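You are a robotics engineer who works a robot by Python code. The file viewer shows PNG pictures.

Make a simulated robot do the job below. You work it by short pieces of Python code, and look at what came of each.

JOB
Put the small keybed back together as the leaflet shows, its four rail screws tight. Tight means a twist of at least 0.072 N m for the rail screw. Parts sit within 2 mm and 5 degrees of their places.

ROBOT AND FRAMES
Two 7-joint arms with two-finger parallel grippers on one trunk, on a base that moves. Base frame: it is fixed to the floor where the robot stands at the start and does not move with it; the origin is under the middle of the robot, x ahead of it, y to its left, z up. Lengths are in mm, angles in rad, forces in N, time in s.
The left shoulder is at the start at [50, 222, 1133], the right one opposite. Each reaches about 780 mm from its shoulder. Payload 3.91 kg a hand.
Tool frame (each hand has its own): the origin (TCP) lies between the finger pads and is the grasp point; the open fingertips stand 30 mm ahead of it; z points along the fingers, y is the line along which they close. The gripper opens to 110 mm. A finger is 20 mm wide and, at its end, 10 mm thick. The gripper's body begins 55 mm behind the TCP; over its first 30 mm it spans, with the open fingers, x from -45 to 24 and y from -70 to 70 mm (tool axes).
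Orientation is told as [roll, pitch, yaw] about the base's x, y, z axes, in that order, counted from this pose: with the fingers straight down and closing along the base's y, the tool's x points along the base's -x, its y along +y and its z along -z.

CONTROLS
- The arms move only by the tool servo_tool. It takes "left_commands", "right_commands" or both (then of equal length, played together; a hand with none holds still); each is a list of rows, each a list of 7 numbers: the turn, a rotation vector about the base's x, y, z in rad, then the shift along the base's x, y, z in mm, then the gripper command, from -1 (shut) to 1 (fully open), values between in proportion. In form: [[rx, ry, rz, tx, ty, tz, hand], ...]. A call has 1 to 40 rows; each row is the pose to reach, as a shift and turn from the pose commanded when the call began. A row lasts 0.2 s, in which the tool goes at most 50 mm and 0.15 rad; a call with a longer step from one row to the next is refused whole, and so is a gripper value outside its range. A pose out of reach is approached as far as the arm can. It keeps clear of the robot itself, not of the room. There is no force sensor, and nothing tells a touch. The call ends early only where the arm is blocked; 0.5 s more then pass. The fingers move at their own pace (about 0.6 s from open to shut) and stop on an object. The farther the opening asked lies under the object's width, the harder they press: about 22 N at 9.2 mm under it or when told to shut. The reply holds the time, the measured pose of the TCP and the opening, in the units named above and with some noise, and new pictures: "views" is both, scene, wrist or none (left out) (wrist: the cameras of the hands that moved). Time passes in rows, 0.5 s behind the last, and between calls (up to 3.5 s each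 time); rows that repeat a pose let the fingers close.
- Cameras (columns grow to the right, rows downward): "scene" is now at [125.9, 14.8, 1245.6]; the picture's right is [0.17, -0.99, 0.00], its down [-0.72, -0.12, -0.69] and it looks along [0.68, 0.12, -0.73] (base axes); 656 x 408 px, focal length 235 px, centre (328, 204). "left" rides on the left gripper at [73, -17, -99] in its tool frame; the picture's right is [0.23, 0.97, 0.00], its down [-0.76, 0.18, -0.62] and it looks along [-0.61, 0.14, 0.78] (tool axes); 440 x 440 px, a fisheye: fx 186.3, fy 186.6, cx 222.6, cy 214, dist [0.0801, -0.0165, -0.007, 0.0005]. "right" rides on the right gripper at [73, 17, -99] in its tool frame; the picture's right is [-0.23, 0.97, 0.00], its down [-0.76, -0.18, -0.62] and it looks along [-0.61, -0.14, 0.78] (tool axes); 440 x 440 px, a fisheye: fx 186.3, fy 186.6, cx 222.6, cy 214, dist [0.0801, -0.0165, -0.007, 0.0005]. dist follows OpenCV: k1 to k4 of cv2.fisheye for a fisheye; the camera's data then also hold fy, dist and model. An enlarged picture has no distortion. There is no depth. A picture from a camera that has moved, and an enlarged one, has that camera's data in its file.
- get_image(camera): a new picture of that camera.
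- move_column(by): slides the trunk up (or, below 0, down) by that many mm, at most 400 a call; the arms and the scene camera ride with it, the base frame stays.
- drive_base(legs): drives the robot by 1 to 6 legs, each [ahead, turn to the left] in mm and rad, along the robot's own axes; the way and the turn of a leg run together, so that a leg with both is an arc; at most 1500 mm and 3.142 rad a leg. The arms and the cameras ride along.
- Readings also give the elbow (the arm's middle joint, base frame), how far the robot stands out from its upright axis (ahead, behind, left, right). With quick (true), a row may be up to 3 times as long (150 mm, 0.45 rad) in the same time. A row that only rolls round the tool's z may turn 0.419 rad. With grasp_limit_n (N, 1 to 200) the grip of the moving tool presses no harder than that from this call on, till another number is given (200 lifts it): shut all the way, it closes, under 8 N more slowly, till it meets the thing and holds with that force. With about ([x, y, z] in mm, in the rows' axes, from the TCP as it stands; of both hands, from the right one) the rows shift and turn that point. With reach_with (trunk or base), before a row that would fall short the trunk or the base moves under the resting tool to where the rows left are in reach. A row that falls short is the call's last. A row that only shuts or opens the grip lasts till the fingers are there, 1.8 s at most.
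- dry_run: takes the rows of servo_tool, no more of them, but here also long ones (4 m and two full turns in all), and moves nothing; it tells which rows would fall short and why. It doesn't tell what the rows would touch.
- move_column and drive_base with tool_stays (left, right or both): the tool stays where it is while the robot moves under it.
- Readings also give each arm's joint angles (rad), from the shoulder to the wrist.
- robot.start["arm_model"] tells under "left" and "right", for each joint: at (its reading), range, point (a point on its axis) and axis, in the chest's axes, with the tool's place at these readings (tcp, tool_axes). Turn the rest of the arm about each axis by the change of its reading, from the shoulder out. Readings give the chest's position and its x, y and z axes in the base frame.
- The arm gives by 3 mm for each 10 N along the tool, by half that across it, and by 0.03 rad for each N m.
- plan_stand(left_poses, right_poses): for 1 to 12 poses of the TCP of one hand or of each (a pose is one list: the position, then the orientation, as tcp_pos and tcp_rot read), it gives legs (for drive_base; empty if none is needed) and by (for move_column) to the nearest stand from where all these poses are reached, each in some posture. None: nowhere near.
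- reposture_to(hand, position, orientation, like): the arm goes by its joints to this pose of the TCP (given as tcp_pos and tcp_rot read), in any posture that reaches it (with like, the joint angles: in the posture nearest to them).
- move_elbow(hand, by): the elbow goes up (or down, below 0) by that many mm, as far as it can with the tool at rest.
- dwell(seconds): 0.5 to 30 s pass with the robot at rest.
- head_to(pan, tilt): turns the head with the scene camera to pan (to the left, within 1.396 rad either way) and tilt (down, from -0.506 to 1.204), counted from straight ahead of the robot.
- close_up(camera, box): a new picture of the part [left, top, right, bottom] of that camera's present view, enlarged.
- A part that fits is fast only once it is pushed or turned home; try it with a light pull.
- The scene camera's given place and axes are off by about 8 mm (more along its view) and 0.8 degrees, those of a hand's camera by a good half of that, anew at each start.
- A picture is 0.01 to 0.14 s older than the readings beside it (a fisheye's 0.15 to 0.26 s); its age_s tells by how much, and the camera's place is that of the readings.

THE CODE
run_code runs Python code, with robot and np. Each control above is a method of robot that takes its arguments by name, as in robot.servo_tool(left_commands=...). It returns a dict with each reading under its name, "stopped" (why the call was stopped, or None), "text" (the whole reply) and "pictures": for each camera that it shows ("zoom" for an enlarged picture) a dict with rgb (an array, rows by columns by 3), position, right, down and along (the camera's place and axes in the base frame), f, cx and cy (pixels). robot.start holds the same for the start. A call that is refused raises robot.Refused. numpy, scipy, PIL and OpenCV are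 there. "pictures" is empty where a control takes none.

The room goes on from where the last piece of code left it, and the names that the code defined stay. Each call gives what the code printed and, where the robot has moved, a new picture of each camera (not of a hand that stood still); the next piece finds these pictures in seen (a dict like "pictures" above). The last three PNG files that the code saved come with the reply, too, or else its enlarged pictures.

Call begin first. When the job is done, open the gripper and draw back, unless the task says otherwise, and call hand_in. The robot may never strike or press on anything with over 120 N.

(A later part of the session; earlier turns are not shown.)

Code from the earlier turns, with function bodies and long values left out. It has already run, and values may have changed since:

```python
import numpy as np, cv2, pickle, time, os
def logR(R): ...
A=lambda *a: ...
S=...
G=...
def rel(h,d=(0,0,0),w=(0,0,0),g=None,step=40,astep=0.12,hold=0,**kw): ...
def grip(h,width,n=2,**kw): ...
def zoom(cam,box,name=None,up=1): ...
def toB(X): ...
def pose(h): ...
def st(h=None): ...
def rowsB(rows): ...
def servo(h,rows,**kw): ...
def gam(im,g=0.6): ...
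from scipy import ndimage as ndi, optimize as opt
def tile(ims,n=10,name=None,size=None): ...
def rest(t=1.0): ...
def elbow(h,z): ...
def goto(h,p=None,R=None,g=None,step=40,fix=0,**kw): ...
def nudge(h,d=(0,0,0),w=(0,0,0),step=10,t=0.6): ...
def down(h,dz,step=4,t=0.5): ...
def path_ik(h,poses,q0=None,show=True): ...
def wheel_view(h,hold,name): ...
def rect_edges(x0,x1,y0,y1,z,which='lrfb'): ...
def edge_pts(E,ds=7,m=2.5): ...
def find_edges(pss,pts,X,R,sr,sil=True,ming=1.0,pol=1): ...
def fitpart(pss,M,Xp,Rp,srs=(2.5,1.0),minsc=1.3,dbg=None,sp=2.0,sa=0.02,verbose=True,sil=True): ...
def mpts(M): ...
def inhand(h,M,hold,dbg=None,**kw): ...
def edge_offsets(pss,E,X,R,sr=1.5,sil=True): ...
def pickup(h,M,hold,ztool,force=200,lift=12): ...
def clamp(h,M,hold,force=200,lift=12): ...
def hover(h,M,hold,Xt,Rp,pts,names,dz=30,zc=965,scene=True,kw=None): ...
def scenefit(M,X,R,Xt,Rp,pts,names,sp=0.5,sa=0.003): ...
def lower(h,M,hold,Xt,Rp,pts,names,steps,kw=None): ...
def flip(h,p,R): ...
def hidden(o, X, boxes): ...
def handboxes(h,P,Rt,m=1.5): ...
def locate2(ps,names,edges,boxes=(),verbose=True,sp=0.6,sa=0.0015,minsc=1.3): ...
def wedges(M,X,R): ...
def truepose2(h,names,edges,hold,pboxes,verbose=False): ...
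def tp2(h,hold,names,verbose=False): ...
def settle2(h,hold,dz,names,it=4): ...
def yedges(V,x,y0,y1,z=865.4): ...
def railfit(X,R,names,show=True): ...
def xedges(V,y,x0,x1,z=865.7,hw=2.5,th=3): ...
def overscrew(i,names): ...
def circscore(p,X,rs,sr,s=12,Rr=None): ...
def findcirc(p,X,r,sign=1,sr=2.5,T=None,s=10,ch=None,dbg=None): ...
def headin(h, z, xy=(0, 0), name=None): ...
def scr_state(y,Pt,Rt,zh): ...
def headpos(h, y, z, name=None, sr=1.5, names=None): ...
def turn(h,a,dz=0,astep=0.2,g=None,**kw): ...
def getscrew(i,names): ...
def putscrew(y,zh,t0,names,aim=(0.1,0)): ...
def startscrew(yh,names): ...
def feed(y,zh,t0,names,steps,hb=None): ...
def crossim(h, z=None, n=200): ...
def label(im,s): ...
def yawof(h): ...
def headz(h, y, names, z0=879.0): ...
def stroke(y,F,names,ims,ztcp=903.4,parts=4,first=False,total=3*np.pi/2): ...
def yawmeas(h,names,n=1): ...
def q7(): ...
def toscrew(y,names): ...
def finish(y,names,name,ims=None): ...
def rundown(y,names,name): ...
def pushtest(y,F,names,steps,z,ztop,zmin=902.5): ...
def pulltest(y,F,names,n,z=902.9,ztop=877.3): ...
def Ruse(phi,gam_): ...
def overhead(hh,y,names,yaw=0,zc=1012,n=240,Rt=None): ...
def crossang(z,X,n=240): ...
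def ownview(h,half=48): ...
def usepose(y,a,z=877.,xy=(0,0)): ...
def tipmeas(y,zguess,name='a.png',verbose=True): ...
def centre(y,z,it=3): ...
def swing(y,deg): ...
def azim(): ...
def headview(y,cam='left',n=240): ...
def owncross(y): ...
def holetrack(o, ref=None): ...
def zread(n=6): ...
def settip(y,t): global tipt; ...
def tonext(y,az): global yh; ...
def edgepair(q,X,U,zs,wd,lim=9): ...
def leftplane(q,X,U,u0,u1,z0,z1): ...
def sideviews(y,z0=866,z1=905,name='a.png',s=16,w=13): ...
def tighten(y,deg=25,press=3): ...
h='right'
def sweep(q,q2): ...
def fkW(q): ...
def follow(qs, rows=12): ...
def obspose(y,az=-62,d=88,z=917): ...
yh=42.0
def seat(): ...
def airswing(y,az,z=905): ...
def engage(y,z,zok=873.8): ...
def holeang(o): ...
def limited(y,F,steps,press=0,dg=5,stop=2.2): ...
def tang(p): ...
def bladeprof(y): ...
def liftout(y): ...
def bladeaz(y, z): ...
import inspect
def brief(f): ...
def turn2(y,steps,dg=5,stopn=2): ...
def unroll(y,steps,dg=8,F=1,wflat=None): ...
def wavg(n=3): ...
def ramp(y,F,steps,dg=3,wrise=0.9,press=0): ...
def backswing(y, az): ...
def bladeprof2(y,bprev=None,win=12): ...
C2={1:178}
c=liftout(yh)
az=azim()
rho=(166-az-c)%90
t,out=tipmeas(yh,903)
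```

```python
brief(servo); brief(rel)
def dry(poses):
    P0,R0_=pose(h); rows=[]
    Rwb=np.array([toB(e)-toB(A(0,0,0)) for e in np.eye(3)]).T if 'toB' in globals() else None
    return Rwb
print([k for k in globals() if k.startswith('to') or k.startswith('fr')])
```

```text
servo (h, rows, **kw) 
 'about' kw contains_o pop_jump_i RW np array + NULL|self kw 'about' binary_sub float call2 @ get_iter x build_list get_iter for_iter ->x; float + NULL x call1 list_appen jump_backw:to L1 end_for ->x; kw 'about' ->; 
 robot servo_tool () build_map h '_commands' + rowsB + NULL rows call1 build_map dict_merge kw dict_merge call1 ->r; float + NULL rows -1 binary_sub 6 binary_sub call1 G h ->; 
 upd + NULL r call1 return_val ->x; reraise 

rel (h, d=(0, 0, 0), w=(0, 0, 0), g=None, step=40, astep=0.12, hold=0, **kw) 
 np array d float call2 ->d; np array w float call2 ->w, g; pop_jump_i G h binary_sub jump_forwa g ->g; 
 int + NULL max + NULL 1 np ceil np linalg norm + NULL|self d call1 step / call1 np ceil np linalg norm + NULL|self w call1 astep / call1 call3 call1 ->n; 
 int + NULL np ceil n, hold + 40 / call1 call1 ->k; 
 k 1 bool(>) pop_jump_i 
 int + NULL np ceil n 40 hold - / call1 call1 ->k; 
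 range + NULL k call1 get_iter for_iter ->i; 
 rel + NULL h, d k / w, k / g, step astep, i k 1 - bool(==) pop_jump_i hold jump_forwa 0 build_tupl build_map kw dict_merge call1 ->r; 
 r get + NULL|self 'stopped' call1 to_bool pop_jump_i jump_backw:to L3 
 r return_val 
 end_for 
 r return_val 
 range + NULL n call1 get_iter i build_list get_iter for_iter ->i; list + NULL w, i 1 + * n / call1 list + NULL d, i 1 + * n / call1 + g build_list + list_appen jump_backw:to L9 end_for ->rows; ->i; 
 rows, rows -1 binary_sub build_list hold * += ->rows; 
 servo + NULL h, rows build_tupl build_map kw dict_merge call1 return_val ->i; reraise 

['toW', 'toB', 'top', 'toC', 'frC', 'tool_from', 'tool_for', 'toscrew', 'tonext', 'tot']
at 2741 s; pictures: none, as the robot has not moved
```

```python
def dry(poses,hand=None):
    hand=hand or h
    P0,R0_=pose(hand); rows=[list(logR(R_@R0_.T))+list(P-P0)+[G[hand]] for P,R_ in poses]
    r=robot.dry_run(**{hand+'_commands':rowsB(rows)}); print(r['text'][:900]); return r
r=dry([usepose(yh,a,z) for a,z in [(50,912),(85,912),(105,912),(120,905),(128,905),(134,905),(134,874),(120,874),(90,874),(50,874)]])
print(S.get('chest_position'), [k for k in S if 'chest' in k or 'column' in k or 'trunk' in k])
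```

```text
right hand would fall short: row 2, 3, 4, 5, 6, 7, 8, 9, 10 (row 2: joint 1, 7 at its end (1 is at the shoulder); short by 5.0 mm and 0.227 rad; another posture of the arm reaches the last pose; with reach_with the robot looks for a place from which the rows are in reach)
None ['trunk travel left (down, up)', 'chest position', 'chest axes']
at 2741 s; pictures: scene
```

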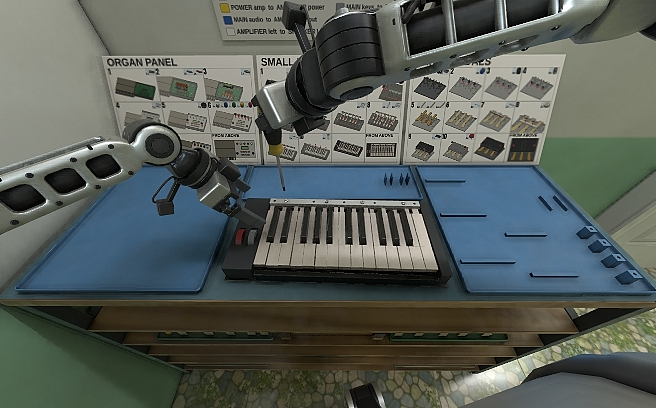

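```python
print(S['trunk travel left (down, up)'], S['chest position'])
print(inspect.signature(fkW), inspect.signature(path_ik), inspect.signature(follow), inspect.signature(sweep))
from scipy.optimize import least_squares
rng_=np.array(robot.start['arm_model']['right']['range'])
def ikm(P,R_,q0,marg=0.0):
    def f(q):
        p,Rq=fkW(h,q)[:2]; return np.r_[(p-P)/100,logR(Rq@R_.T)]
    s=least_squares(f,np.clip(q0,rng_[:,0]+marg+1e-3,rng_[:,1]-marg-1e-3),bounds=(rng_[:,0]+marg,rng_[:,1]-marg),max_nfev=60)
    return s.x,np.linalg.norm(s.fun)
print(fkW(h,S[h+'_joint angles'])[0],pose(h)[0])
for y in (137.85,-137.85):
  for dz in (0,60,120):
    out=[]
    for az in (20,30,40,50,110,120,128,135,142):
        P,R_=usepose(y,az,874); P=P-A(0,0,dz)
        best=None
        for q0 in ([-0.7,2.4,0.7,2.1,0.8,-0.6,-1.6],[-0.9,2.4,0.7,1.4,0.0,1.1,-1.7],[0,1.7,-0.3,1.5,0,0.8,-1.0]):
            q,e=ikm(P,R_,np.array(q0),0.05)
            if best is None or e<best[1]: best=(q,e)
        out.append('%d:%s'%(az,'ok' if best[1]<0.003 else '%.2f'%best[1]))
    print(y,dz,out)
```

```text
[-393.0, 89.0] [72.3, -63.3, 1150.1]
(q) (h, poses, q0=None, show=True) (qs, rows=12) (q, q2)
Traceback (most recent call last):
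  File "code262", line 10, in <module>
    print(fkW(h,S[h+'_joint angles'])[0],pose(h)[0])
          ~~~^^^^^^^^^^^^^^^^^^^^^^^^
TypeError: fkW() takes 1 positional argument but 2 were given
at 2741 s; pictures: none, as the robot has not moved
```

```python
def ikm(P,R_,q0,marg=0.0):
    def f(q):
        p,Rq=fkW(q)[:2]; return np.r_[(p-P)/100,logR(Rq@R_.T)]
    s=least_squares(f,np.clip(q0,rng_[:,0]+marg+1e-3,rng_[:,1]-marg-1e-3),bounds=(rng_[:,0]+marg,rng_[:,1]-marg),max_nfev=60)
    return s.x,np.linalg.norm(s.fun)
print(fkW(np.array(S[h+'_joint angles']))[0],pose(h)[0])
for y in (137.85,-137.85):
  for dz in (-60,0,80):
    out=[]
    for az in (20,30,40,50,110,120,128,135,142):
        P,R_=usepose(y,az,874); P=P-A(0,0,dz)
        best=None
        for q0 in ([-0.7,2.4,0.7,2.1,0.8,-0.6,-1.6],[-0.9,2.4,0.7,1.4,0.0,1.1,-1.7],[0,1.7,-0.3,1.5,0,0.8,-1.0]):
            q,e=ikm(P,R_,np.array(q0),0.03)
            if best is None or e<best[1]-1e-3: best=(q,e)
        out.append('%d:%s'%(az,'ok' if best[1]<0.003 else '%.2f'%best[1]))
        if az in(40,135): print('   ',az,best[0].round(2))
    print(y,dz,out)
```

```text
[ 493.186   95.896 1089.022] [ 494.309   95.161 1088.6  ]
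    40 [-1.12  2.54  1.33  2.01  1.02 -0.89 -1.9 ]
    135 [ 1.59  0.2  -1.18  0.65 -0.9   1.81 -1.44]
137.85 -60 ['20:0.33', '30:0.20', '40:0.07', '50:ok', '110:ok', '120:ok', '128:0.15', '135:ok', '142:ok']
    40 [ 0.86  0.23 -0.69  2.02  0.42 -1.59 -2.63]
    135 [ 1.4   0.19 -0.94  0.72 -1.17  1.82 -1.45]
137.85 0 ['20:ok', '30:ok', '40:ok', '50:ok', '110:ok', '120:0.35', '128:ok', '135:ok', '142:ok']
    40 [ 1.12  0.55 -1.28  2.    0.47 -1.18 -2.15]
    135 [ 1.77  0.54 -2.03  1.44 -0.6   0.74 -1.4 ]
137.85 80 ['20:ok', '30:ok', '40:ok', '50:ok', '110:ok', '120:ok', '128:ok', '135:0.50', '142:ok']
    40 [ 0.2   2.05 -0.14  2.26 -1.37  0.41  0.27]
    135 [ 1.85  0.89 -1.79  1.01 -0.5   1.97 -1.77]
-137.85 -60 ['20:ok', '30:ok', '40:ok', '50:ok', '110:ok', '120:ok', '128:ok', '135:ok', '142:0.02']
    40 [-1.05  1.52  1.14  2.3   1.32 -0.74 -2.79]
    135 [-1.12  2.34  0.73  1.05 -0.22  1.8  -2.08]
-137.85 0 ['20:ok', '30:ok', '40:ok', '50:ok', '110:0.01', '120:ok', '128:ok', '135:ok', '142:ok']
    40 [ 0.11  1.63 -0.39  2.28  0.92 -0.44 -2.52]
    135 [ 1.21  0.87 -1.1   1.02 -0.96  1.95 -1.82]
-137.85 80 ['20:ok', '30:ok', '40:ok', '50:ok', '110:ok', '120:ok', '128:ok', '135:ok', '142:ok']
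at 2741 s; pictures: none, as the robot has not moved
```

```python
lo=rng_[:,0]+0.03; hi=rng_[:,1]-0.03; lo2=lo.copy(); hi2=hi.copy(); hi2[0]=0.9; lo2[1]=1.4; lo2[2]=-0.9; hi2[2]=1.7
def ikb(P,R_,q0):
    def f(q):
        p,Rq=fkW(q)[:2]; return np.r_[(p-P)/100,logR(Rq@R_.T)]
    s=least_squares(f,np.clip(q0,lo2+1e-3,hi2-1e-3),bounds=(lo2,hi2),max_nfev=80)
    return s.x,np.linalg.norm(s.fun)
for y in (137.85,-137.85):
  for dz in (-60,0,80):
    out=[]
    for az in (20,30,35,40,45,50,100,110,120,128,135,142):
        P,R_=usepose(y,az,874); P=P-A(0,0,dz)
        q,e=ikb(P,R_,np.array([-0.9,2.45,0.9,2.1,0.8,-0.6,-1.7] if az<70 else [-1.0,2.5,0.7,1.3,0.0,1.1,-1.7]))
        out.append('%d:%s'%(az,'ok' if e<0.003 else '%.2f'%e))
        if az in(40,120): print('   ',az,q.round(2))
    print(y,dz,out)
```

```text
40 [-1.12  2.54  1.33  2.01  1.02 -0.89 -1.9 ]
    120 [-1.12  2.54  1.1   1.43 -0.24  0.9  -1.42]
137.85 -60 ['20:0.33', '30:0.20', '35:0.13', '40:0.07', '45:0.01', '50:ok', '100:0.03', '110:0.15', '120:0.28', '128:0.39', '135:0.49', '142:0.58']
    40 [-1.12  2.54  1.12  2.05  0.81 -0.71 -1.71]
    120 [-1.12  2.54  0.96  1.53 -0.16  0.74 -1.56]
137.85 0 ['20:0.40', '30:0.27', '35:0.21', '40:0.15', '45:0.08', '50:0.03', '100:0.12', '110:0.22', '120:0.35', '128:0.45', '135:0.54', '142:0.64']
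    40 [-1.12  2.54  0.88  2.03  0.58 -0.44 -1.53]
    120 [-1.12  2.54  0.78  1.67 -0.05  0.48 -1.76]
137.85 80 ['20:0.60', '30:0.49', '35:0.44', '40:0.39', '45:0.33', '50:0.29', '100:0.33', '110:0.43', '120:0.54', '128:0.64', '135:0.72', '142:0.80']
    40 [ 0.17  2.17 -0.17  2.26  1.91 -0.29 -2.97]
    120 [-0.74  2.24  0.48  1.3  -0.09  1.55 -1.86]
-137.85 -60 ['20:ok', '30:ok', '35:ok', '40:ok', '45:ok', '50:ok', '100:0.02', '110:0.01', '120:0.07', '128:0.08', '135:ok', '142:0.02']
    40 [ 0.19  1.82 -0.24  2.3   1.34 -0.47 -2.67]
    120 [-0.84  2.22  0.46  1.35 -0.11  1.45 -1.95]
-137.85 0 ['20:0.04', '30:ok', '35:0.11', '40:ok', '45:0.10', '50:ok', '100:0.02', '110:0.02', '120:0.07', '128:ok', '135:0.01', '142:0.01']
    40 [-0.28  1.9  -0.13  2.28  0.48 -0.27 -1.92]
    120 [-1.12  2.23  0.56  1.27 -0.14  1.41 -2.08]
-137.85 80 ['20:ok', '30:0.00', '35:0.01', '40:0.02', '45:ok', '50:0.07', '100:0.01', '110:0.03', '120:0.02', '128:ok', '135:0.04', '142:0.10']
at 2741 s; pictures: none, as the robot has not moved
```

```python
C2[0]=102
settip(yh,t)
P,R_=usepose(42.0,45.0,912); goto(h,P,R_,step=12,astep=0.06); st(h)
elbow(h,1375); st(h)
P,R_=usepose(42.0,80.0,912); goto(h,P,R_,step=10,astep=0.07); rest(0.5); st(h)
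assert abs(azim()-80)<2 and S[h+'_joint angles'][4]<1.0
r=dry([usepose(y,a,z) for y,a,z in [(-42,90,912),(-137.85,100,912),(-137.85,119,905),(-137.85,119,874),(-137.85,90,874),(-137.85,60,874),(-137.85,29,874)]])
```

```text
tip in tool [-135.4     1.85  125.32]
right [ 489.4    1.5 1095.8] [ 0.013  0.95  -2.345] w 32.5 q [-0.85  2.26  0.95  2.21  1.04 -0.65 -2.  ] elb [ 307. -376. 1274.]
right [ 489.7    1.7 1096.2] [ 0.011  0.949 -2.348] w 32.5 q [-0.5   2.56  0.5   2.21  0.74 -0.32 -1.46] elb [ 273. -321. 1366.]
right [ 502.9   -7.7 1094.1] [ 0.002  0.945 -1.743] w 32.5 q [-0.58  2.53  0.35  1.87  0.43  0.5  -1.63] elb [ 286. -325. 1346.]
every row is in reach
at 2749 s; pictures: scene, right
```

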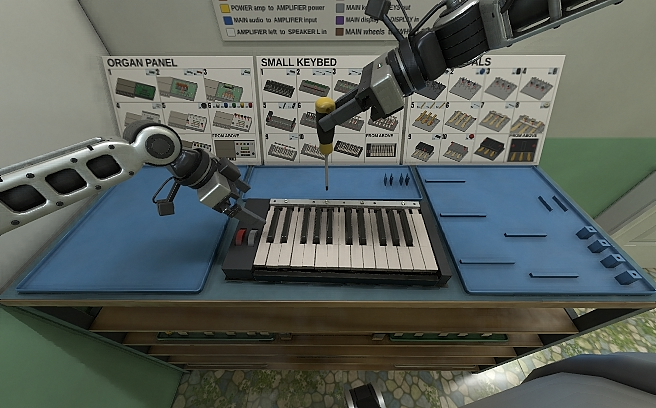

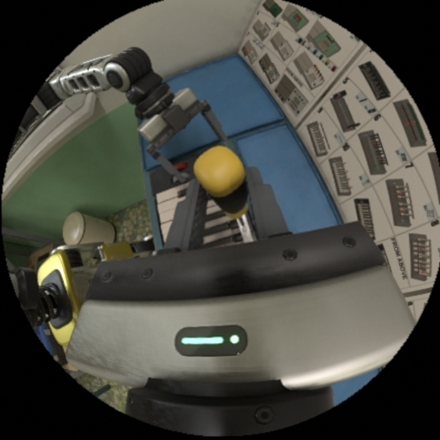

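```python
P,R_=usepose(-42.0,90.0,912); goto(h,P,R_,step=12,astep=0.06)
P,R_=usepose(-137.85,100.0,912); goto(h,P,R_,step=12,astep=0.06); st(h)
path_ik('left',[obspose(y) for y in (42,-42,-137.85)])
r=dry([obspose(y) for y in (42,-42,-137.85)],'left')
```

```text
right [ 501.7 -187.3 1094.9] [-0.004  0.942 -1.399] w 32.5 q [-0.54  2.18  0.22  1.52 -0.01  1.25 -1.75] elb [ 266. -411. 1291.]
[466.  93. 917.] [ 1.35  0.43 -1.5   1.6   1.46 -1.04 -0.18] err 0.0001 elb [ 233.  395. 1091.]
[463.   9. 917.] [ 1.36  0.21 -1.53  1.53  1.37 -1.03 -0.01] err 0.0001 elb [ 264.  336. 1090.]
[460. -87. 917.] [ 1.36 -0.08 -1.56  1.34  1.31 -1.03  0.1 ] err 0.0002 elb [ 285.  254. 1091.]
every row is in reach
at 2753 s; pictures: scene, right
```

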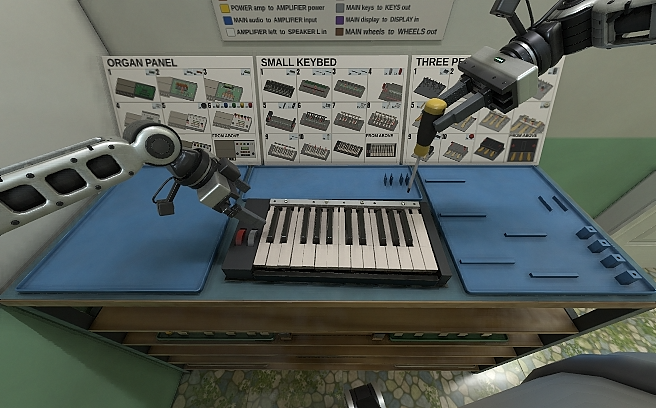

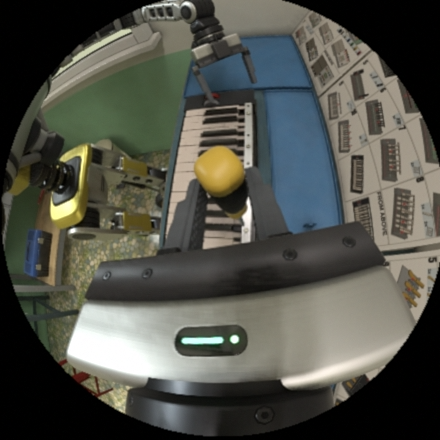

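```python
c,im=owncross(-137.85); print('S3 cross',c); tile([im],1,'b.png')
azE=(166-rho-c)%90+90*((166-rho-c)%90<36); print('engage az',azE)
tonext(-137.85,azE+1); print(azim())
t,out=tipmeas(yh,890)
```

```text
S3 cross 58
engage az 88.3765683887047
right [ 496.  -187.4 1072.2] [ 0.009  0.945 -1.578] w 32.5 q [-0.4   2.09  0.09  1.7  -0.05  1.01 -1.66] elb [ 239. -435. 1283.]
88.95103945341943
tip off (W) [-1.16 -1.67] z 887.88
at 2760 s; pictures: scene, right, left, b.png, a.png
```

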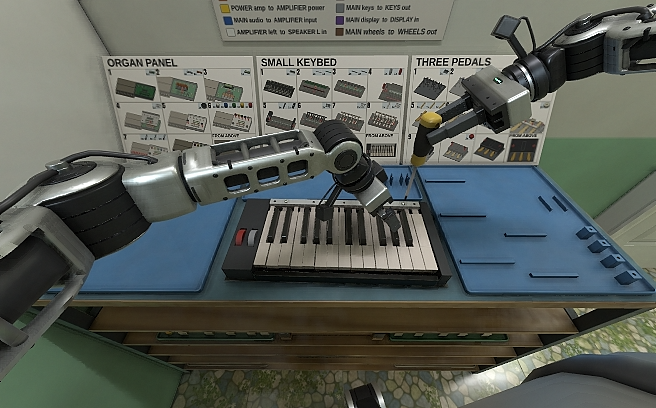

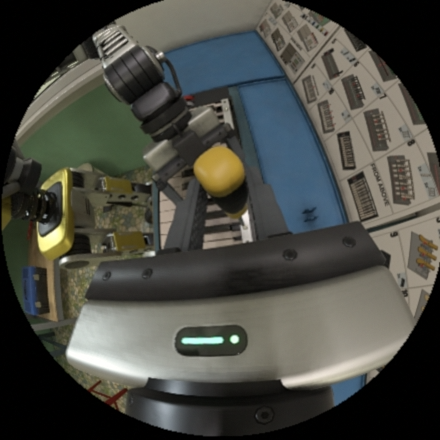

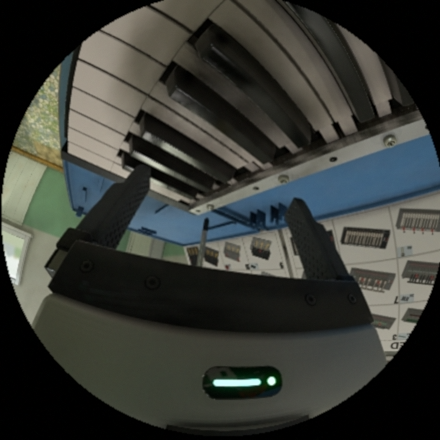

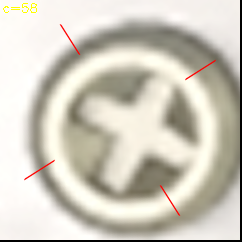

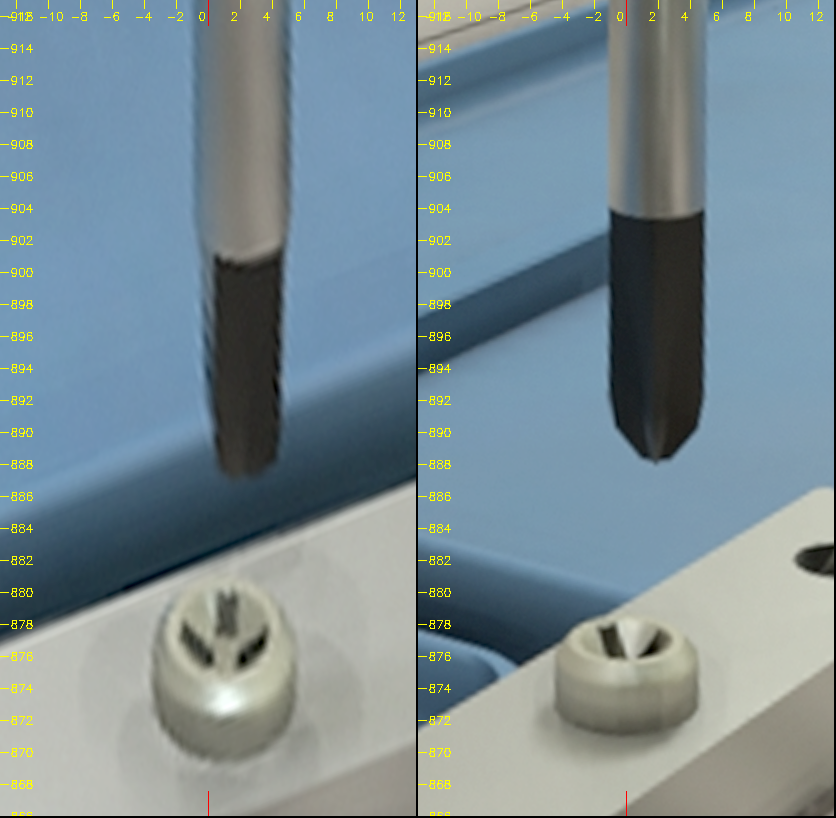

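```python
settip(yh,t)
airswing(yh,120.0,z=900); assert abs(azim()-120)<2
P,R_=usepose(yh,120.0,890); goto(h,P,R_,step=5); rest(1.0); assert np.linalg.norm(pose(h)[0]-P)<3
t,out=tipmeas(yh,890); assert abs(t[2]-890)<2.5 and np.hypot(t[0],t[1])<6
settip(yh,t)
t=engage(yh,t[2]); print(t); st(h)
```

```text
tip in tool [-137.14    2.94  124.99]
104 [-0.64  2.18  0.29  1.47 -0.02  1.31 -1.82] [ 276. -406. 1282.]
120 [-0.83  2.3   0.41  1.25 -0.02  1.58 -1.98] [ 315. -376. 1278.]
tip off (W) [-0.36 -3.38] z 890.52
tip in tool [-139.05    1.76  124.  ]
tip off (W) [-0.46 -3.36] z 890.62
tip off (W) [-0.48 -0.28] z 890.57
tip off (W) [-0.43 -0.35] z 880.67
tip off (W) [-0.31 -0.35] z 878.07
tip off (W) [-0.25 -0.35] z 876.16
tip off (W) [-0.17 -0.39] z 875.97
tip off (W) [ 0.05 -0.82] z 874.70
tip off (W) [ 0.68 -1.3 ] z 872.89
[  0.683  -1.303 872.891]
right [ 508.9 -183.1 1057.8] [ 0.012  0.94  -1.041] w 32.5 q [-0.88  2.29  0.41  1.27 -0.03  1.53 -2.02] elb [ 319. -378. 1266.]
at 2778 s; pictures: scene, right, a.png
```

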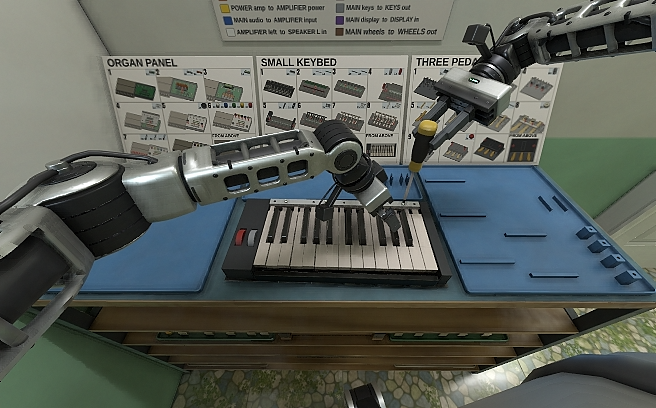

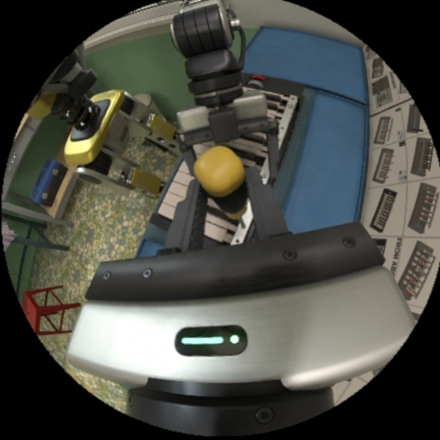

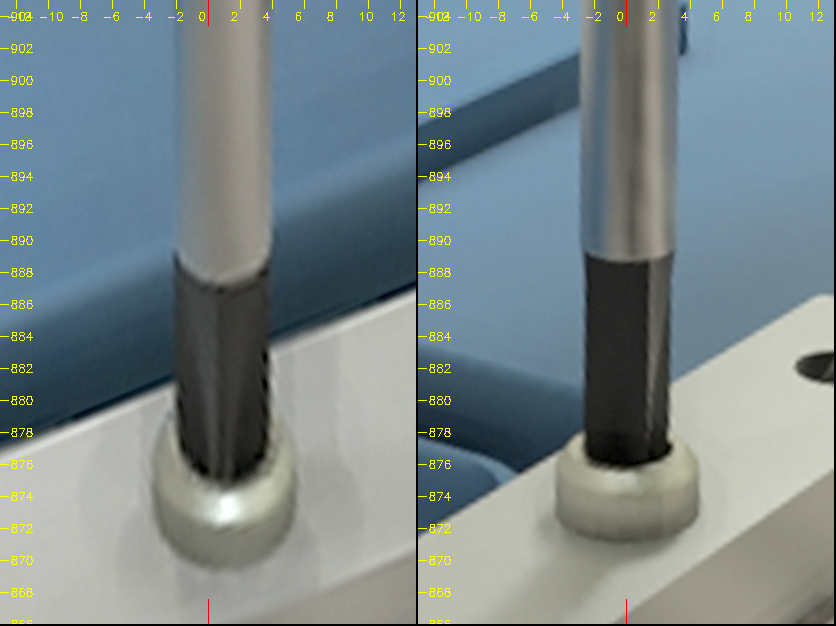

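```python
def capang():
    b=S['ownbox']; cu=(b[0]+b[2])/2; cv_=(b[1]+b[3])/2
    o=zoom(h,[cu-52,cv_-62,cu+38,cv_+28]); im=o['rgb'].astype(float)
    yel=((im[...,0]-im[...,2])>0.42*im[...,0])&(im[...,0]>45)
    lb,n=ndi.label(ndi.binary_opening(yel,iterations=2)); m=lb==1+np.argmax(ndi.sum(yel,lb,range(1,n+1))); m=ndi.binary_fill_holes(m)
    yy,xx=np.nonzero(m); z=(xx-xx.mean())+1j*(yy-yy.mean())
    # whiten the outline, then take the phase of its fourth moment
    Cv=np.cov(np.vstack([z.real,z.imag])); w_,V=np.linalg.eigh(Cv); Wm=V@np.diag(w_**-0.5)@V.T; p=Wm@np.vstack([z.real,z.imag]); z=p[0]+1j*p[1]
    return (-np.degrees(np.angle((z**4).sum()))/4)%90, gam(o['rgb'],0.8)[::2,::2].copy(), (xx.mean(),yy.mean())
def ramp2(y,F,steps,dg=3,slip=5,press=0,azmin=28):
    grip(h,0,4,grasp_limit_n=F); rest(0.8)
    if press: down(h,press,step=1)
    w0=wavg(1); b0,im=bladeprof2(y); c0,ci,cc=capang(); t,_=tipmeas(y,874,verbose=False); z0=t[2]; ap=azim()
    print('F',F,'start az %.1f blade %.1f cap %.1f w %.2f z %.2f'%(ap,b0,c0,w0,z0),np.round(cc,1))
    own=[label(ci,'start')]; ims=[label(im,'az %.1f b %.1f'%(ap,b0))]; res='end'; tot=0
    for k in range(steps):
        swing(y,dg); w=S[h+'_width']; b,im=bladeprof2(y); c1,ci,cc=capang(); t,_=tipmeas(y,874,verbose=False); a=azim()
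        dc=(c1-c0+45)%90-45; c0=c1; tot+=dc
        print('  az %.1f blade %.1f cap %.1f (d %.1f, sum %.1f) w %.2f tip'%(a,b,c1,dc,tot,w),t.round(2),np.round(cc,1),np.round(S[h+'_joint angles'],2))
        own.append(label(ci,'az %.0f'%a)); ims.append(label(im,'az %.1f b %.1f'%(a,b)))
        if t[2]>z0+0.6 and t[2]>873.9: res='climb'; break
        if abs(tot)>slip: res='slip'; break
        if abs(ap-a)<0.6*abs(dg): res='short'; break
        if a-dg<azmin-1 and dg>0: res='range'; break
        ap=a
    tile(own[:1]+own[1:][-5:],6,'b.png'); tile(ims[:1]+ims[1:][-5:],3,'a.png'); print(res); return res
res=ramp2(yh,4,6,dg=9,press=1,slip=6)
```

```text
F 4 start az 119.8 blade 20.7 cap 81.1 w 32.70 z 873.02 [203.6 179.6]
  az 111.3 blade 17.9 cap 81.6 (d 0.5, sum 0.5) w 32.90 tip [  0.67  -1.19 872.93] [202.9 178.5] [-0.79  2.23  0.34  1.39  0.    1.39 -1.95]
  az 102.0 blade 8.2 cap 81.9 (d 0.4, sum 0.9) w 32.90 tip [  0.77  -1.07 872.95] [202.1 178.8] [-0.67  2.17  0.26  1.51 -0.01  1.22 -1.84]
  az 93.0 blade -0.8 cap 82.3 (d 0.3, sum 1.2) w 32.90 tip [  0.79  -1.05 872.95] [202.1 178.3] [-0.52  2.1   0.17  1.65 -0.04  1.05 -1.74]
  az 83.7 blade -10.3 cap 81.8 (d -0.5, sum 0.8) w 33.10 tip [  0.79  -0.91 872.99] [201.8 178.2] [-0.37  2.07  0.05  1.78 -0.06  0.87 -1.63]
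  az 75.0 blade -18.3 cap 82.4 (d 0.6, sum 1.4) w 33.00 tip [  0.83  -0.93 872.98] [201.  178.5] [-0.23  2.08 -0.09  1.89 -0.03  0.7  -1.56]
  az 66.2 blade -26.7 cap 81.7 (d -0.8, sum 0.6) w 33.10 tip [  0.9   -0.85 873.04] [201.1 178.6] [-0.13  2.11 -0.19  2.01 -0.01  0.51 -1.49]
end
at 2794 s; pictures: scene, right, b.png, a.png
```

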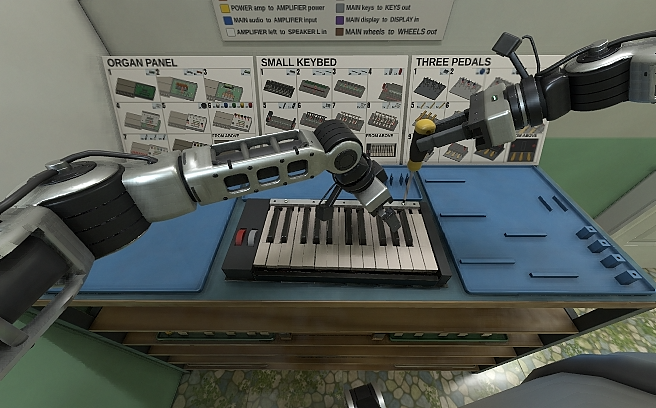

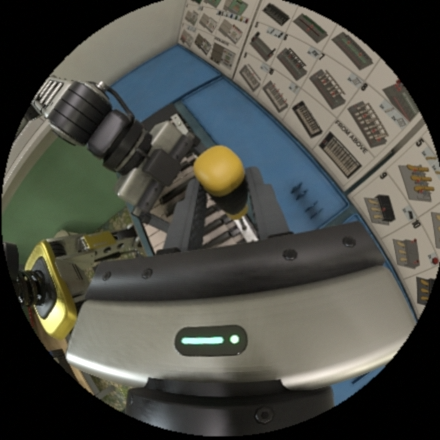

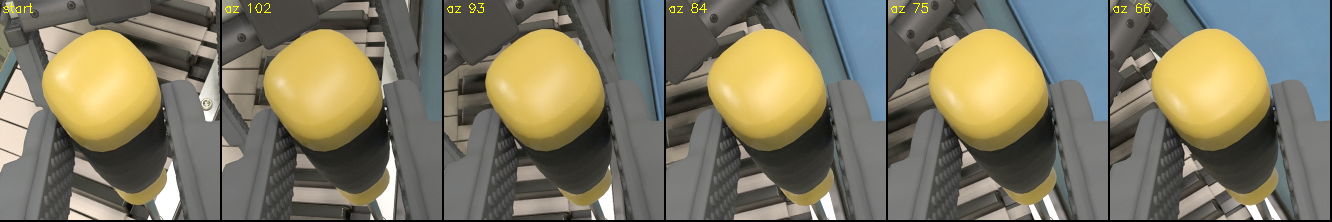

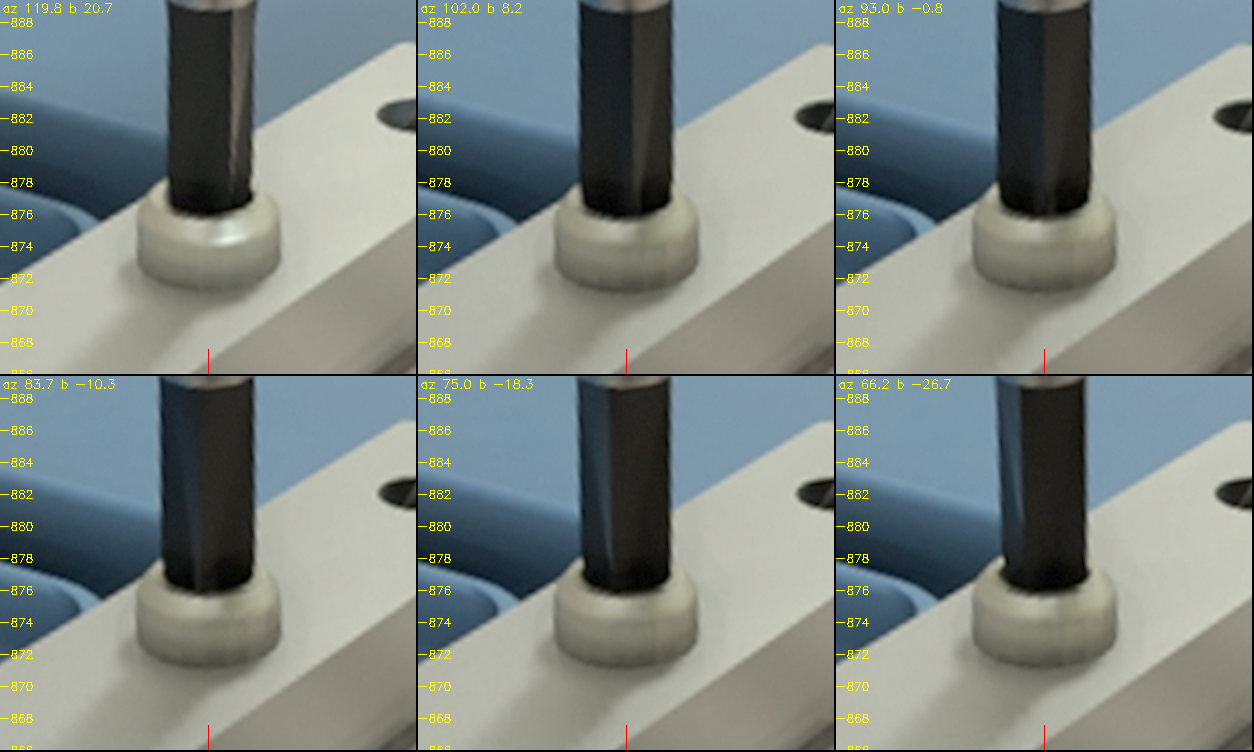

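```python
r=dry([usepose(yh,a,873) for a in (55,45,35,25,15,5,-5)])
res=ramp2(yh,4,5,dg=7,slip=6,azmin=25)
```

```text
every row is in reach
F 4 start az 66.1 blade -26.7 cap 81.6 w 33.00 z 873.04 [201.1 178.6]
  az 59.2 blade -27.7 cap 82.2 (d 0.6, sum 0.6) w 33.30 tip [  1.03  -0.91 872.95] [201.3 179.3] [-0.07  2.15 -0.24  2.1   0.02  0.36 -1.43]
  az 51.6 blade 28.6 cap 83.2 (d 0.9, sum 1.5) w 33.30 tip [  1.01  -0.93 872.99] [201.5 179.3] [-0.04  2.18 -0.27  2.18  0.06  0.2  -1.37]
  az 44.8 blade 20.9 cap 83.2 (d 0.1, sum 1.6) w 33.40 tip [  1.09  -0.97 873.01] [201.6 179.6] [-0.03  2.22 -0.27  2.26  0.1   0.05 -1.31]
  az 37.8 blade -27.4 cap 83.6 (d 0.3, sum 1.9) w 33.30 tip [  1.09  -0.91 872.99] [201.3 179.8] [-0.05  2.26 -0.25  2.33  0.16 -0.11 -1.25]
  az 31.1 blade 22.5 cap 83.9 (d 0.3, sum 2.3) w 33.30 tip [  1.12  -0.87 873.04] [201.5 179.9] [-0.08  2.31 -0.2   2.38  0.22 -0.26 -1.19]
end
at 2806 s; pictures: scene, right, b.png, a.png
```

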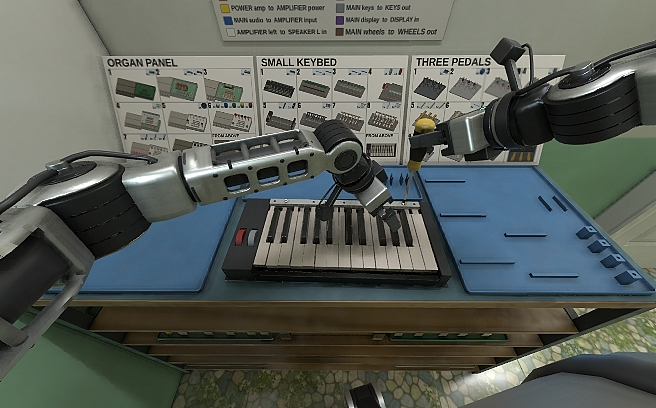

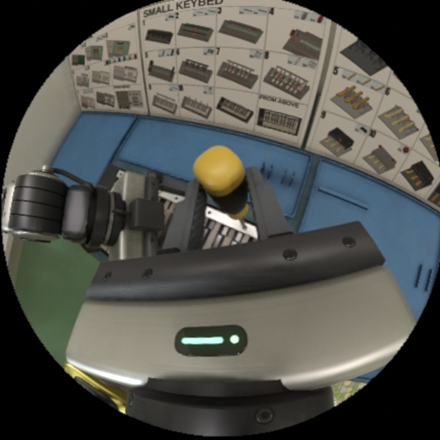

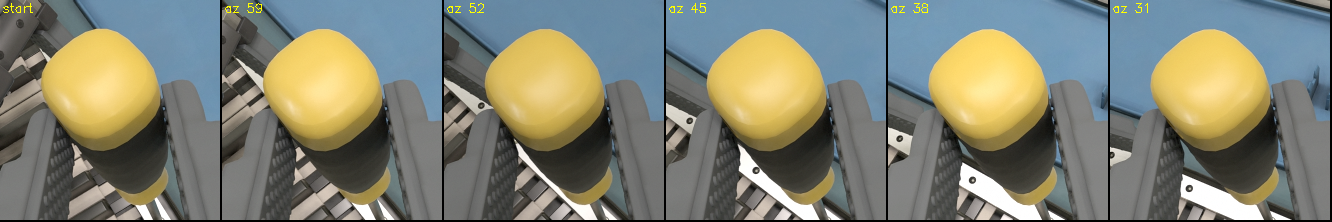

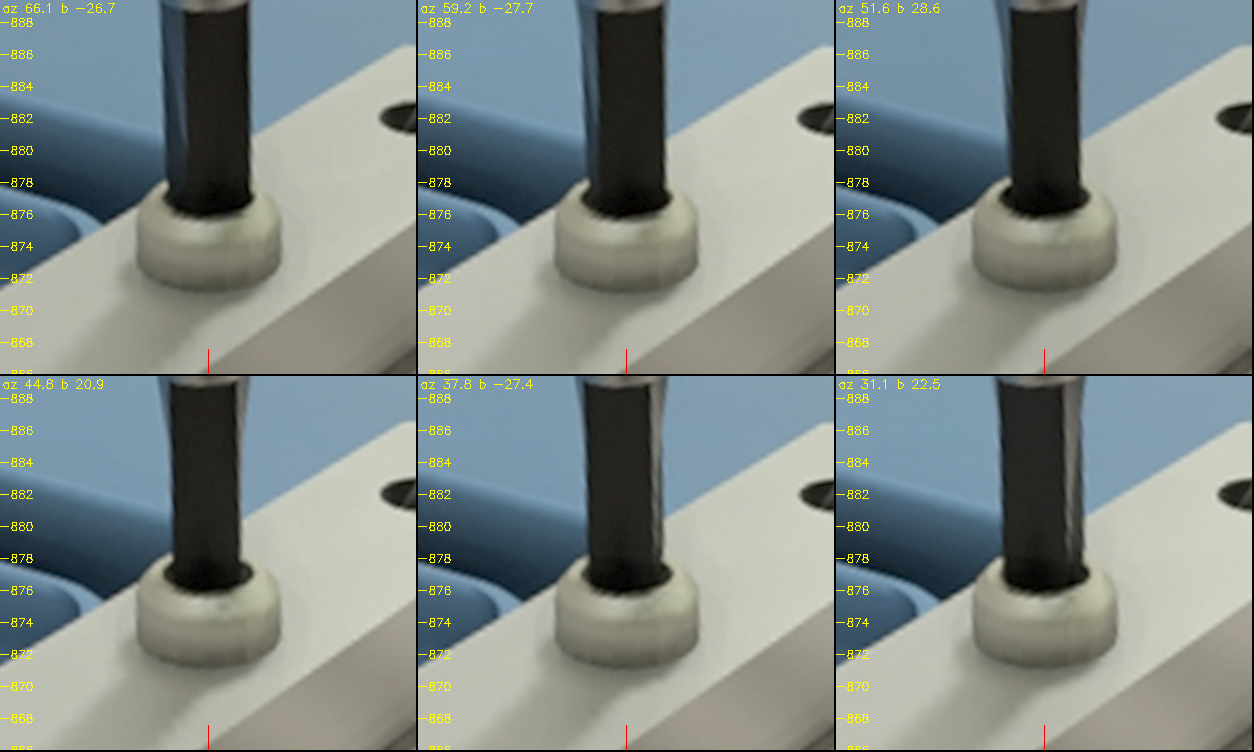

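```python
res=ramp2(yh,4,9,dg=4,slip=6,azmin=-6)
```

```text
F 4 start az 30.5 blade 16.4 cap 84.0 w 33.30 z 873.04 [201.5 179.7]
  az 26.9 blade 27.7 cap 84.9 (d 0.9, sum 0.9) w 33.80 tip [  1.19  -0.93 873.01] [200.7 179.2] [-0.1   2.31 -0.16  2.41  0.31 -0.36 -1.22]
  az 22.8 blade 27.0 cap 87.2 (d 2.4, sum 3.3) w 33.80 tip [  1.3   -0.93 873.03] [200.5 175.8] [-0.13  2.35 -0.11  2.44  0.36 -0.46 -1.17]
  az 18.6 blade 28.8 cap 89.9 (d 2.7, sum 6.0) w 33.60 tip [ -1.97   0.63 874.21] [200.3 174.6] [-0.17  2.36 -0.05  2.45  0.43 -0.55 -1.16]
climb
at 2813 s; pictures: scene, right, b.png, a.png
```

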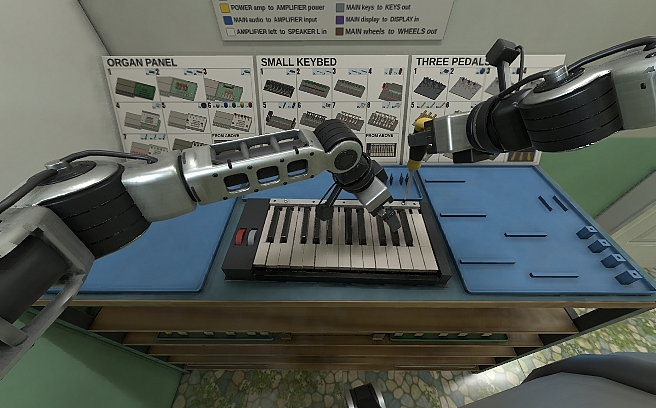

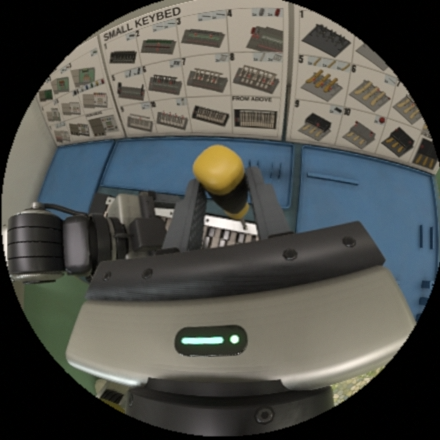

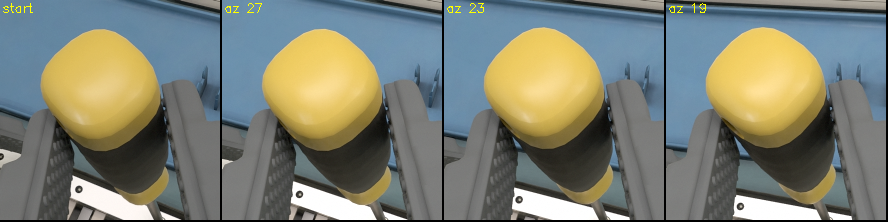

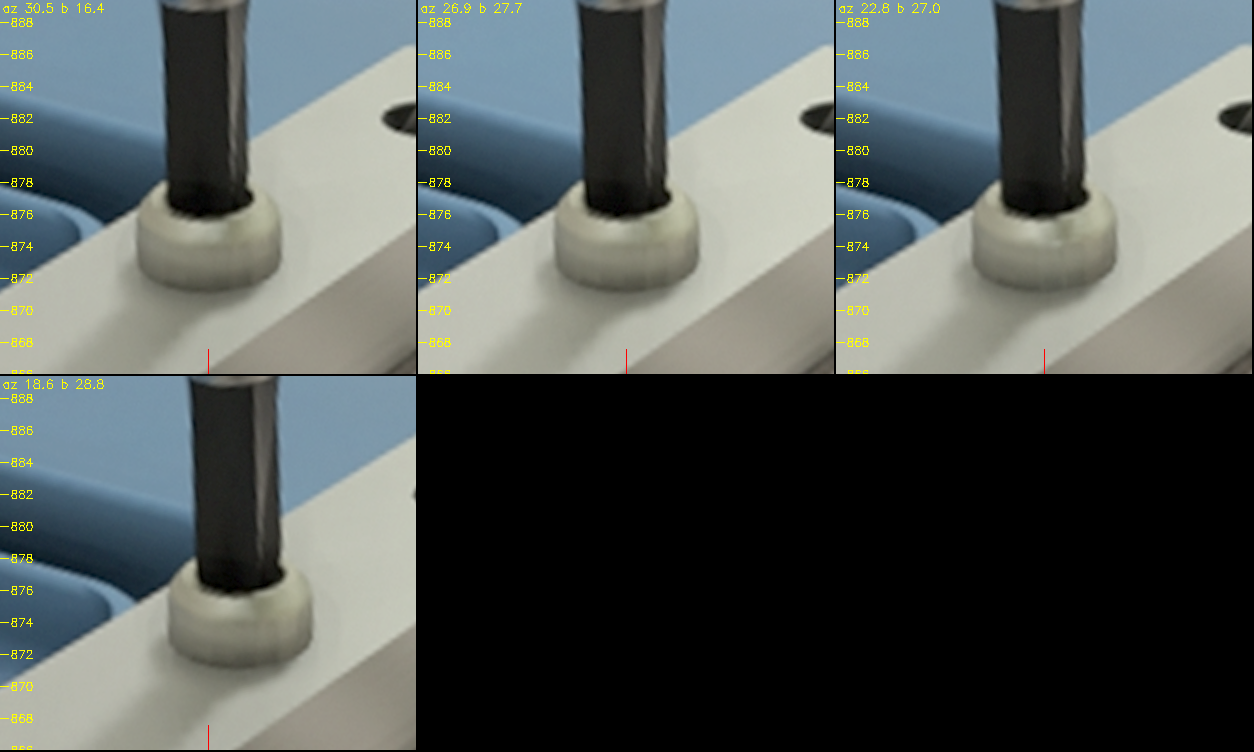

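```python
c=liftout(yh); az=azim(); rho=(166-az-c)%90; print('rho',rho,'cap',capang()[0])
```

```text
cross 26 az 18.9 width 33.2
rho 31.146132784259493 cap 89.89229705687097
at 2818 s; pictures: scene, right, b.png
```

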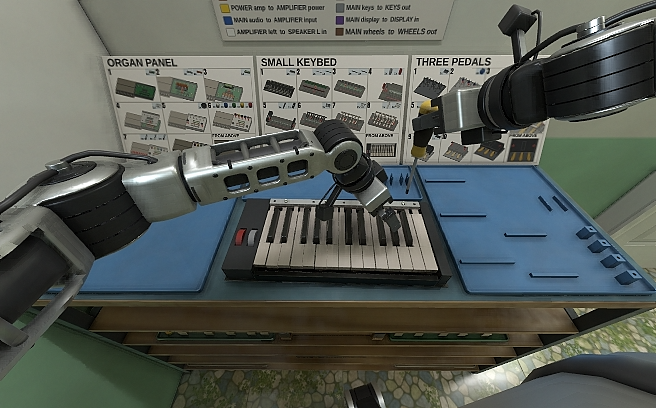

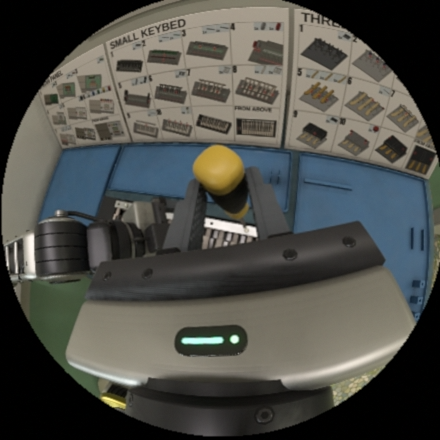

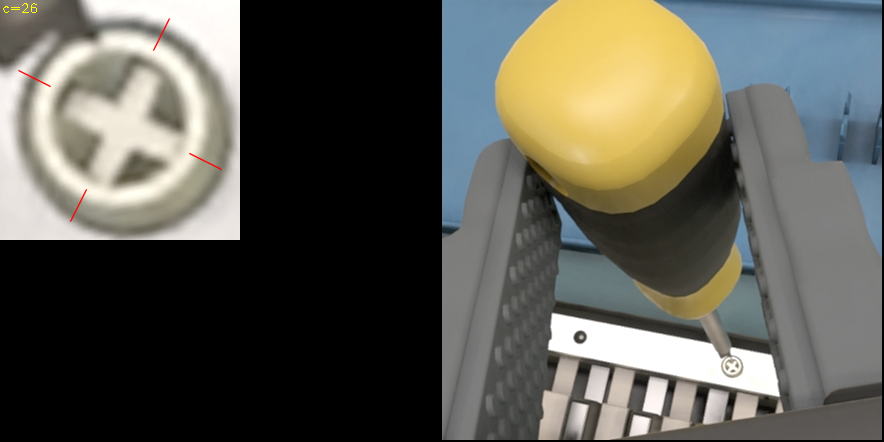

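```python
C2[3]=116
t,out=tipmeas(yh,904)
P,R_=usepose(yh,30.0,905); goto(h,P,R_,step=10,astep=0.06); st(h)
P,R_=usepose(yh,65.0,905); goto(h,P,R_,step=10,astep=0.07); rest(0.5); st(h)
assert abs(azim()-65)<2 and abs(S[h+'_joint angles'][4])<1.0
airswing(yh,109.5); assert abs(azim()-109.5)<2
P,R_=usepose(yh,109.5,890); goto(h,P,R_,step=5); rest(1.0); assert np.linalg.norm(pose(h)[0]-P)<3
t,out=tipmeas(yh,890); assert abs(t[2]-890)<2.5 and np.hypot(t[0],t[1])<6
settip(yh,t)
nudge(h,[0.7-t[0],-1.1-t[1],0],t=0.8); t,out=tipmeas(yh,890)
```

```text
tip off (W) [ 4.77 -2.54] z 903.77
right [ 485.8 -172.6 1090.7] [ 0.008  0.943 -2.608] w 33.2 q [ 0.02  2.35 -0.18  2.37  0.67 -0.22 -1.56] elb [ 167. -407. 1362.]
right [ 490.8 -179.8 1090. ] [ 0.001  0.948 -2.002] w 33.2 q [-0.11  2.36 -0.27  2.01  0.42  0.6  -1.76] elb [ 196. -402. 1351.]
87 [-0.34  2.33 -0.12  1.72  0.28  1.02 -1.86] [ 239. -393. 1336.]
110 [-0.65  2.35  0.14  1.4   0.17  1.42 -1.99] [ 295. -370. 1306.]
tip off (W) [ 1.24 -0.32] z 891.47
tip in tool [-138.21    3.28  123.35]
tip off (W) [ 1.2  -1.38] z 891.12
at 2832 s; pictures: scene, right, a.png
```

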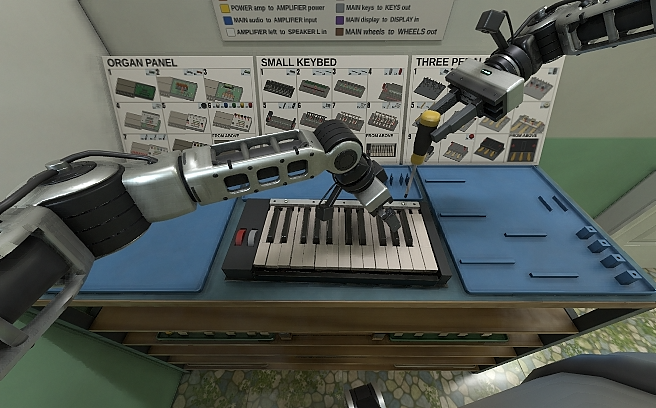

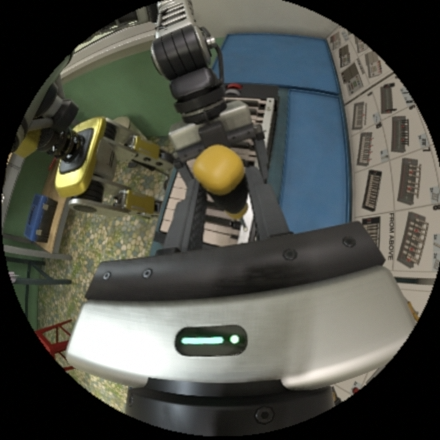

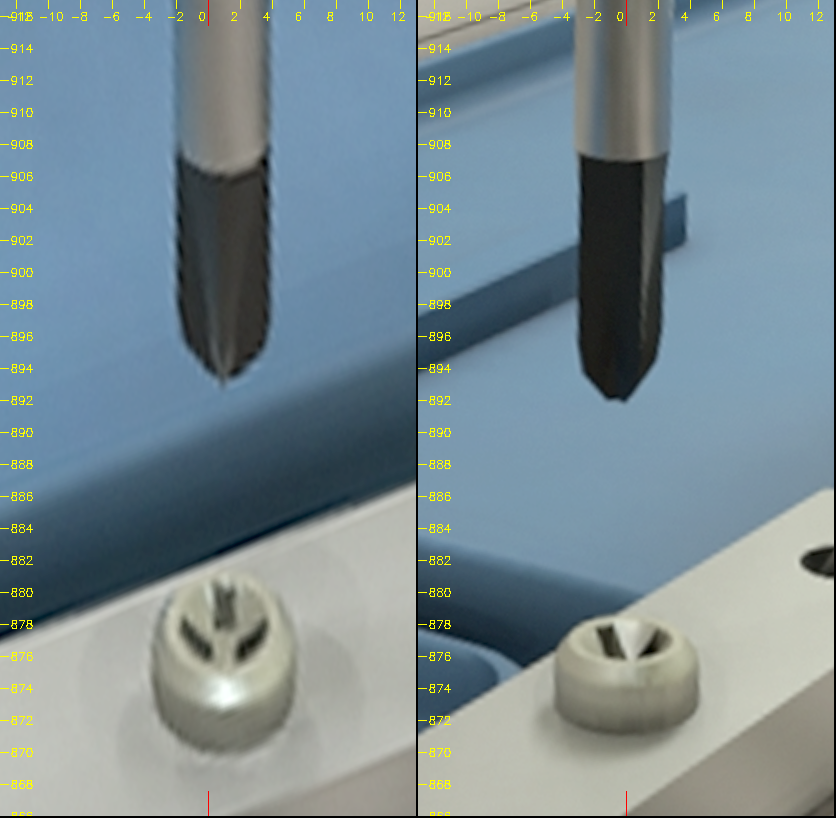

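```python
t=engage(yh,t[2],zok=873.4); print(t); assert t[2]<873.6
res=ramp2(yh,6,9,dg=3,slip=5,press=1,azmin=20)
```

```text
tip off (W) [ 1.2  -1.38] z 891.19
tip off (W) [0.25 0.08] z 891.36
tip off (W) [0.52 0.39] z 880.27
tip off (W) [0.56 0.38] z 878.28
tip off (W) [0.55 0.43] z 876.25
tip off (W) [ 0.82 -0.27] z 874.60
tip off (W) [ 0.38 -0.92] z 873.43
tip off (W) [ 0.39 -0.84] z 873.05
[  0.387  -0.837 873.052]
F 6 start az 109.5 blade 22.7 cap 1.4 w 33.60 z 873.07 [200.  171.2]
  az 106.3 blade 25.2 cap 1.5 (d 0.1, sum 0.1) w 33.60 tip [  0.46  -0.82 873.09] [200.2 171.1] [-0.68  2.31  0.13  1.47  0.16  1.31 -2.02]
  az 103.7 blade 22.2 cap 1.5 (d -0.1, sum 0.1) w 33.60 tip [  0.51  -0.84 873.08] [200.1 171.1] [-0.64  2.29  0.11  1.51  0.16  1.25 -2.  ]
  az 100.7 blade 19.8 cap 2.0 (d 0.6, sum 0.6) w 33.60 tip [  0.4   -0.76 872.97] [200.3 171.6] [-0.6   2.27  0.09  1.55  0.16  1.2  -1.97]
  az 97.4 blade 17.2 cap 2.7 (d 0.7, sum 1.3) w 33.60 tip [  0.41  -0.74 873.08] [199.7 171.2] [-0.56  2.26  0.06  1.59  0.16  1.14 -1.94]
  az 94.6 blade 16.2 cap 4.9 (d 2.2, sum 3.5) w 33.70 tip [  0.42  -0.6  873.02] [198.4 167.7] [-0.52  2.25  0.03  1.63  0.17  1.09 -1.92]
  az 91.5 blade 15.7 cap 7.2 (d 2.3, sum 5.8) w 33.30 tip [  0.46  -0.49 873.2 ] [197.7 162.6] [-0.48  2.24  0.    1.68  0.18  1.03 -1.89]
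slip
at 2852 s; pictures: scene, right, b.png, a.png
```

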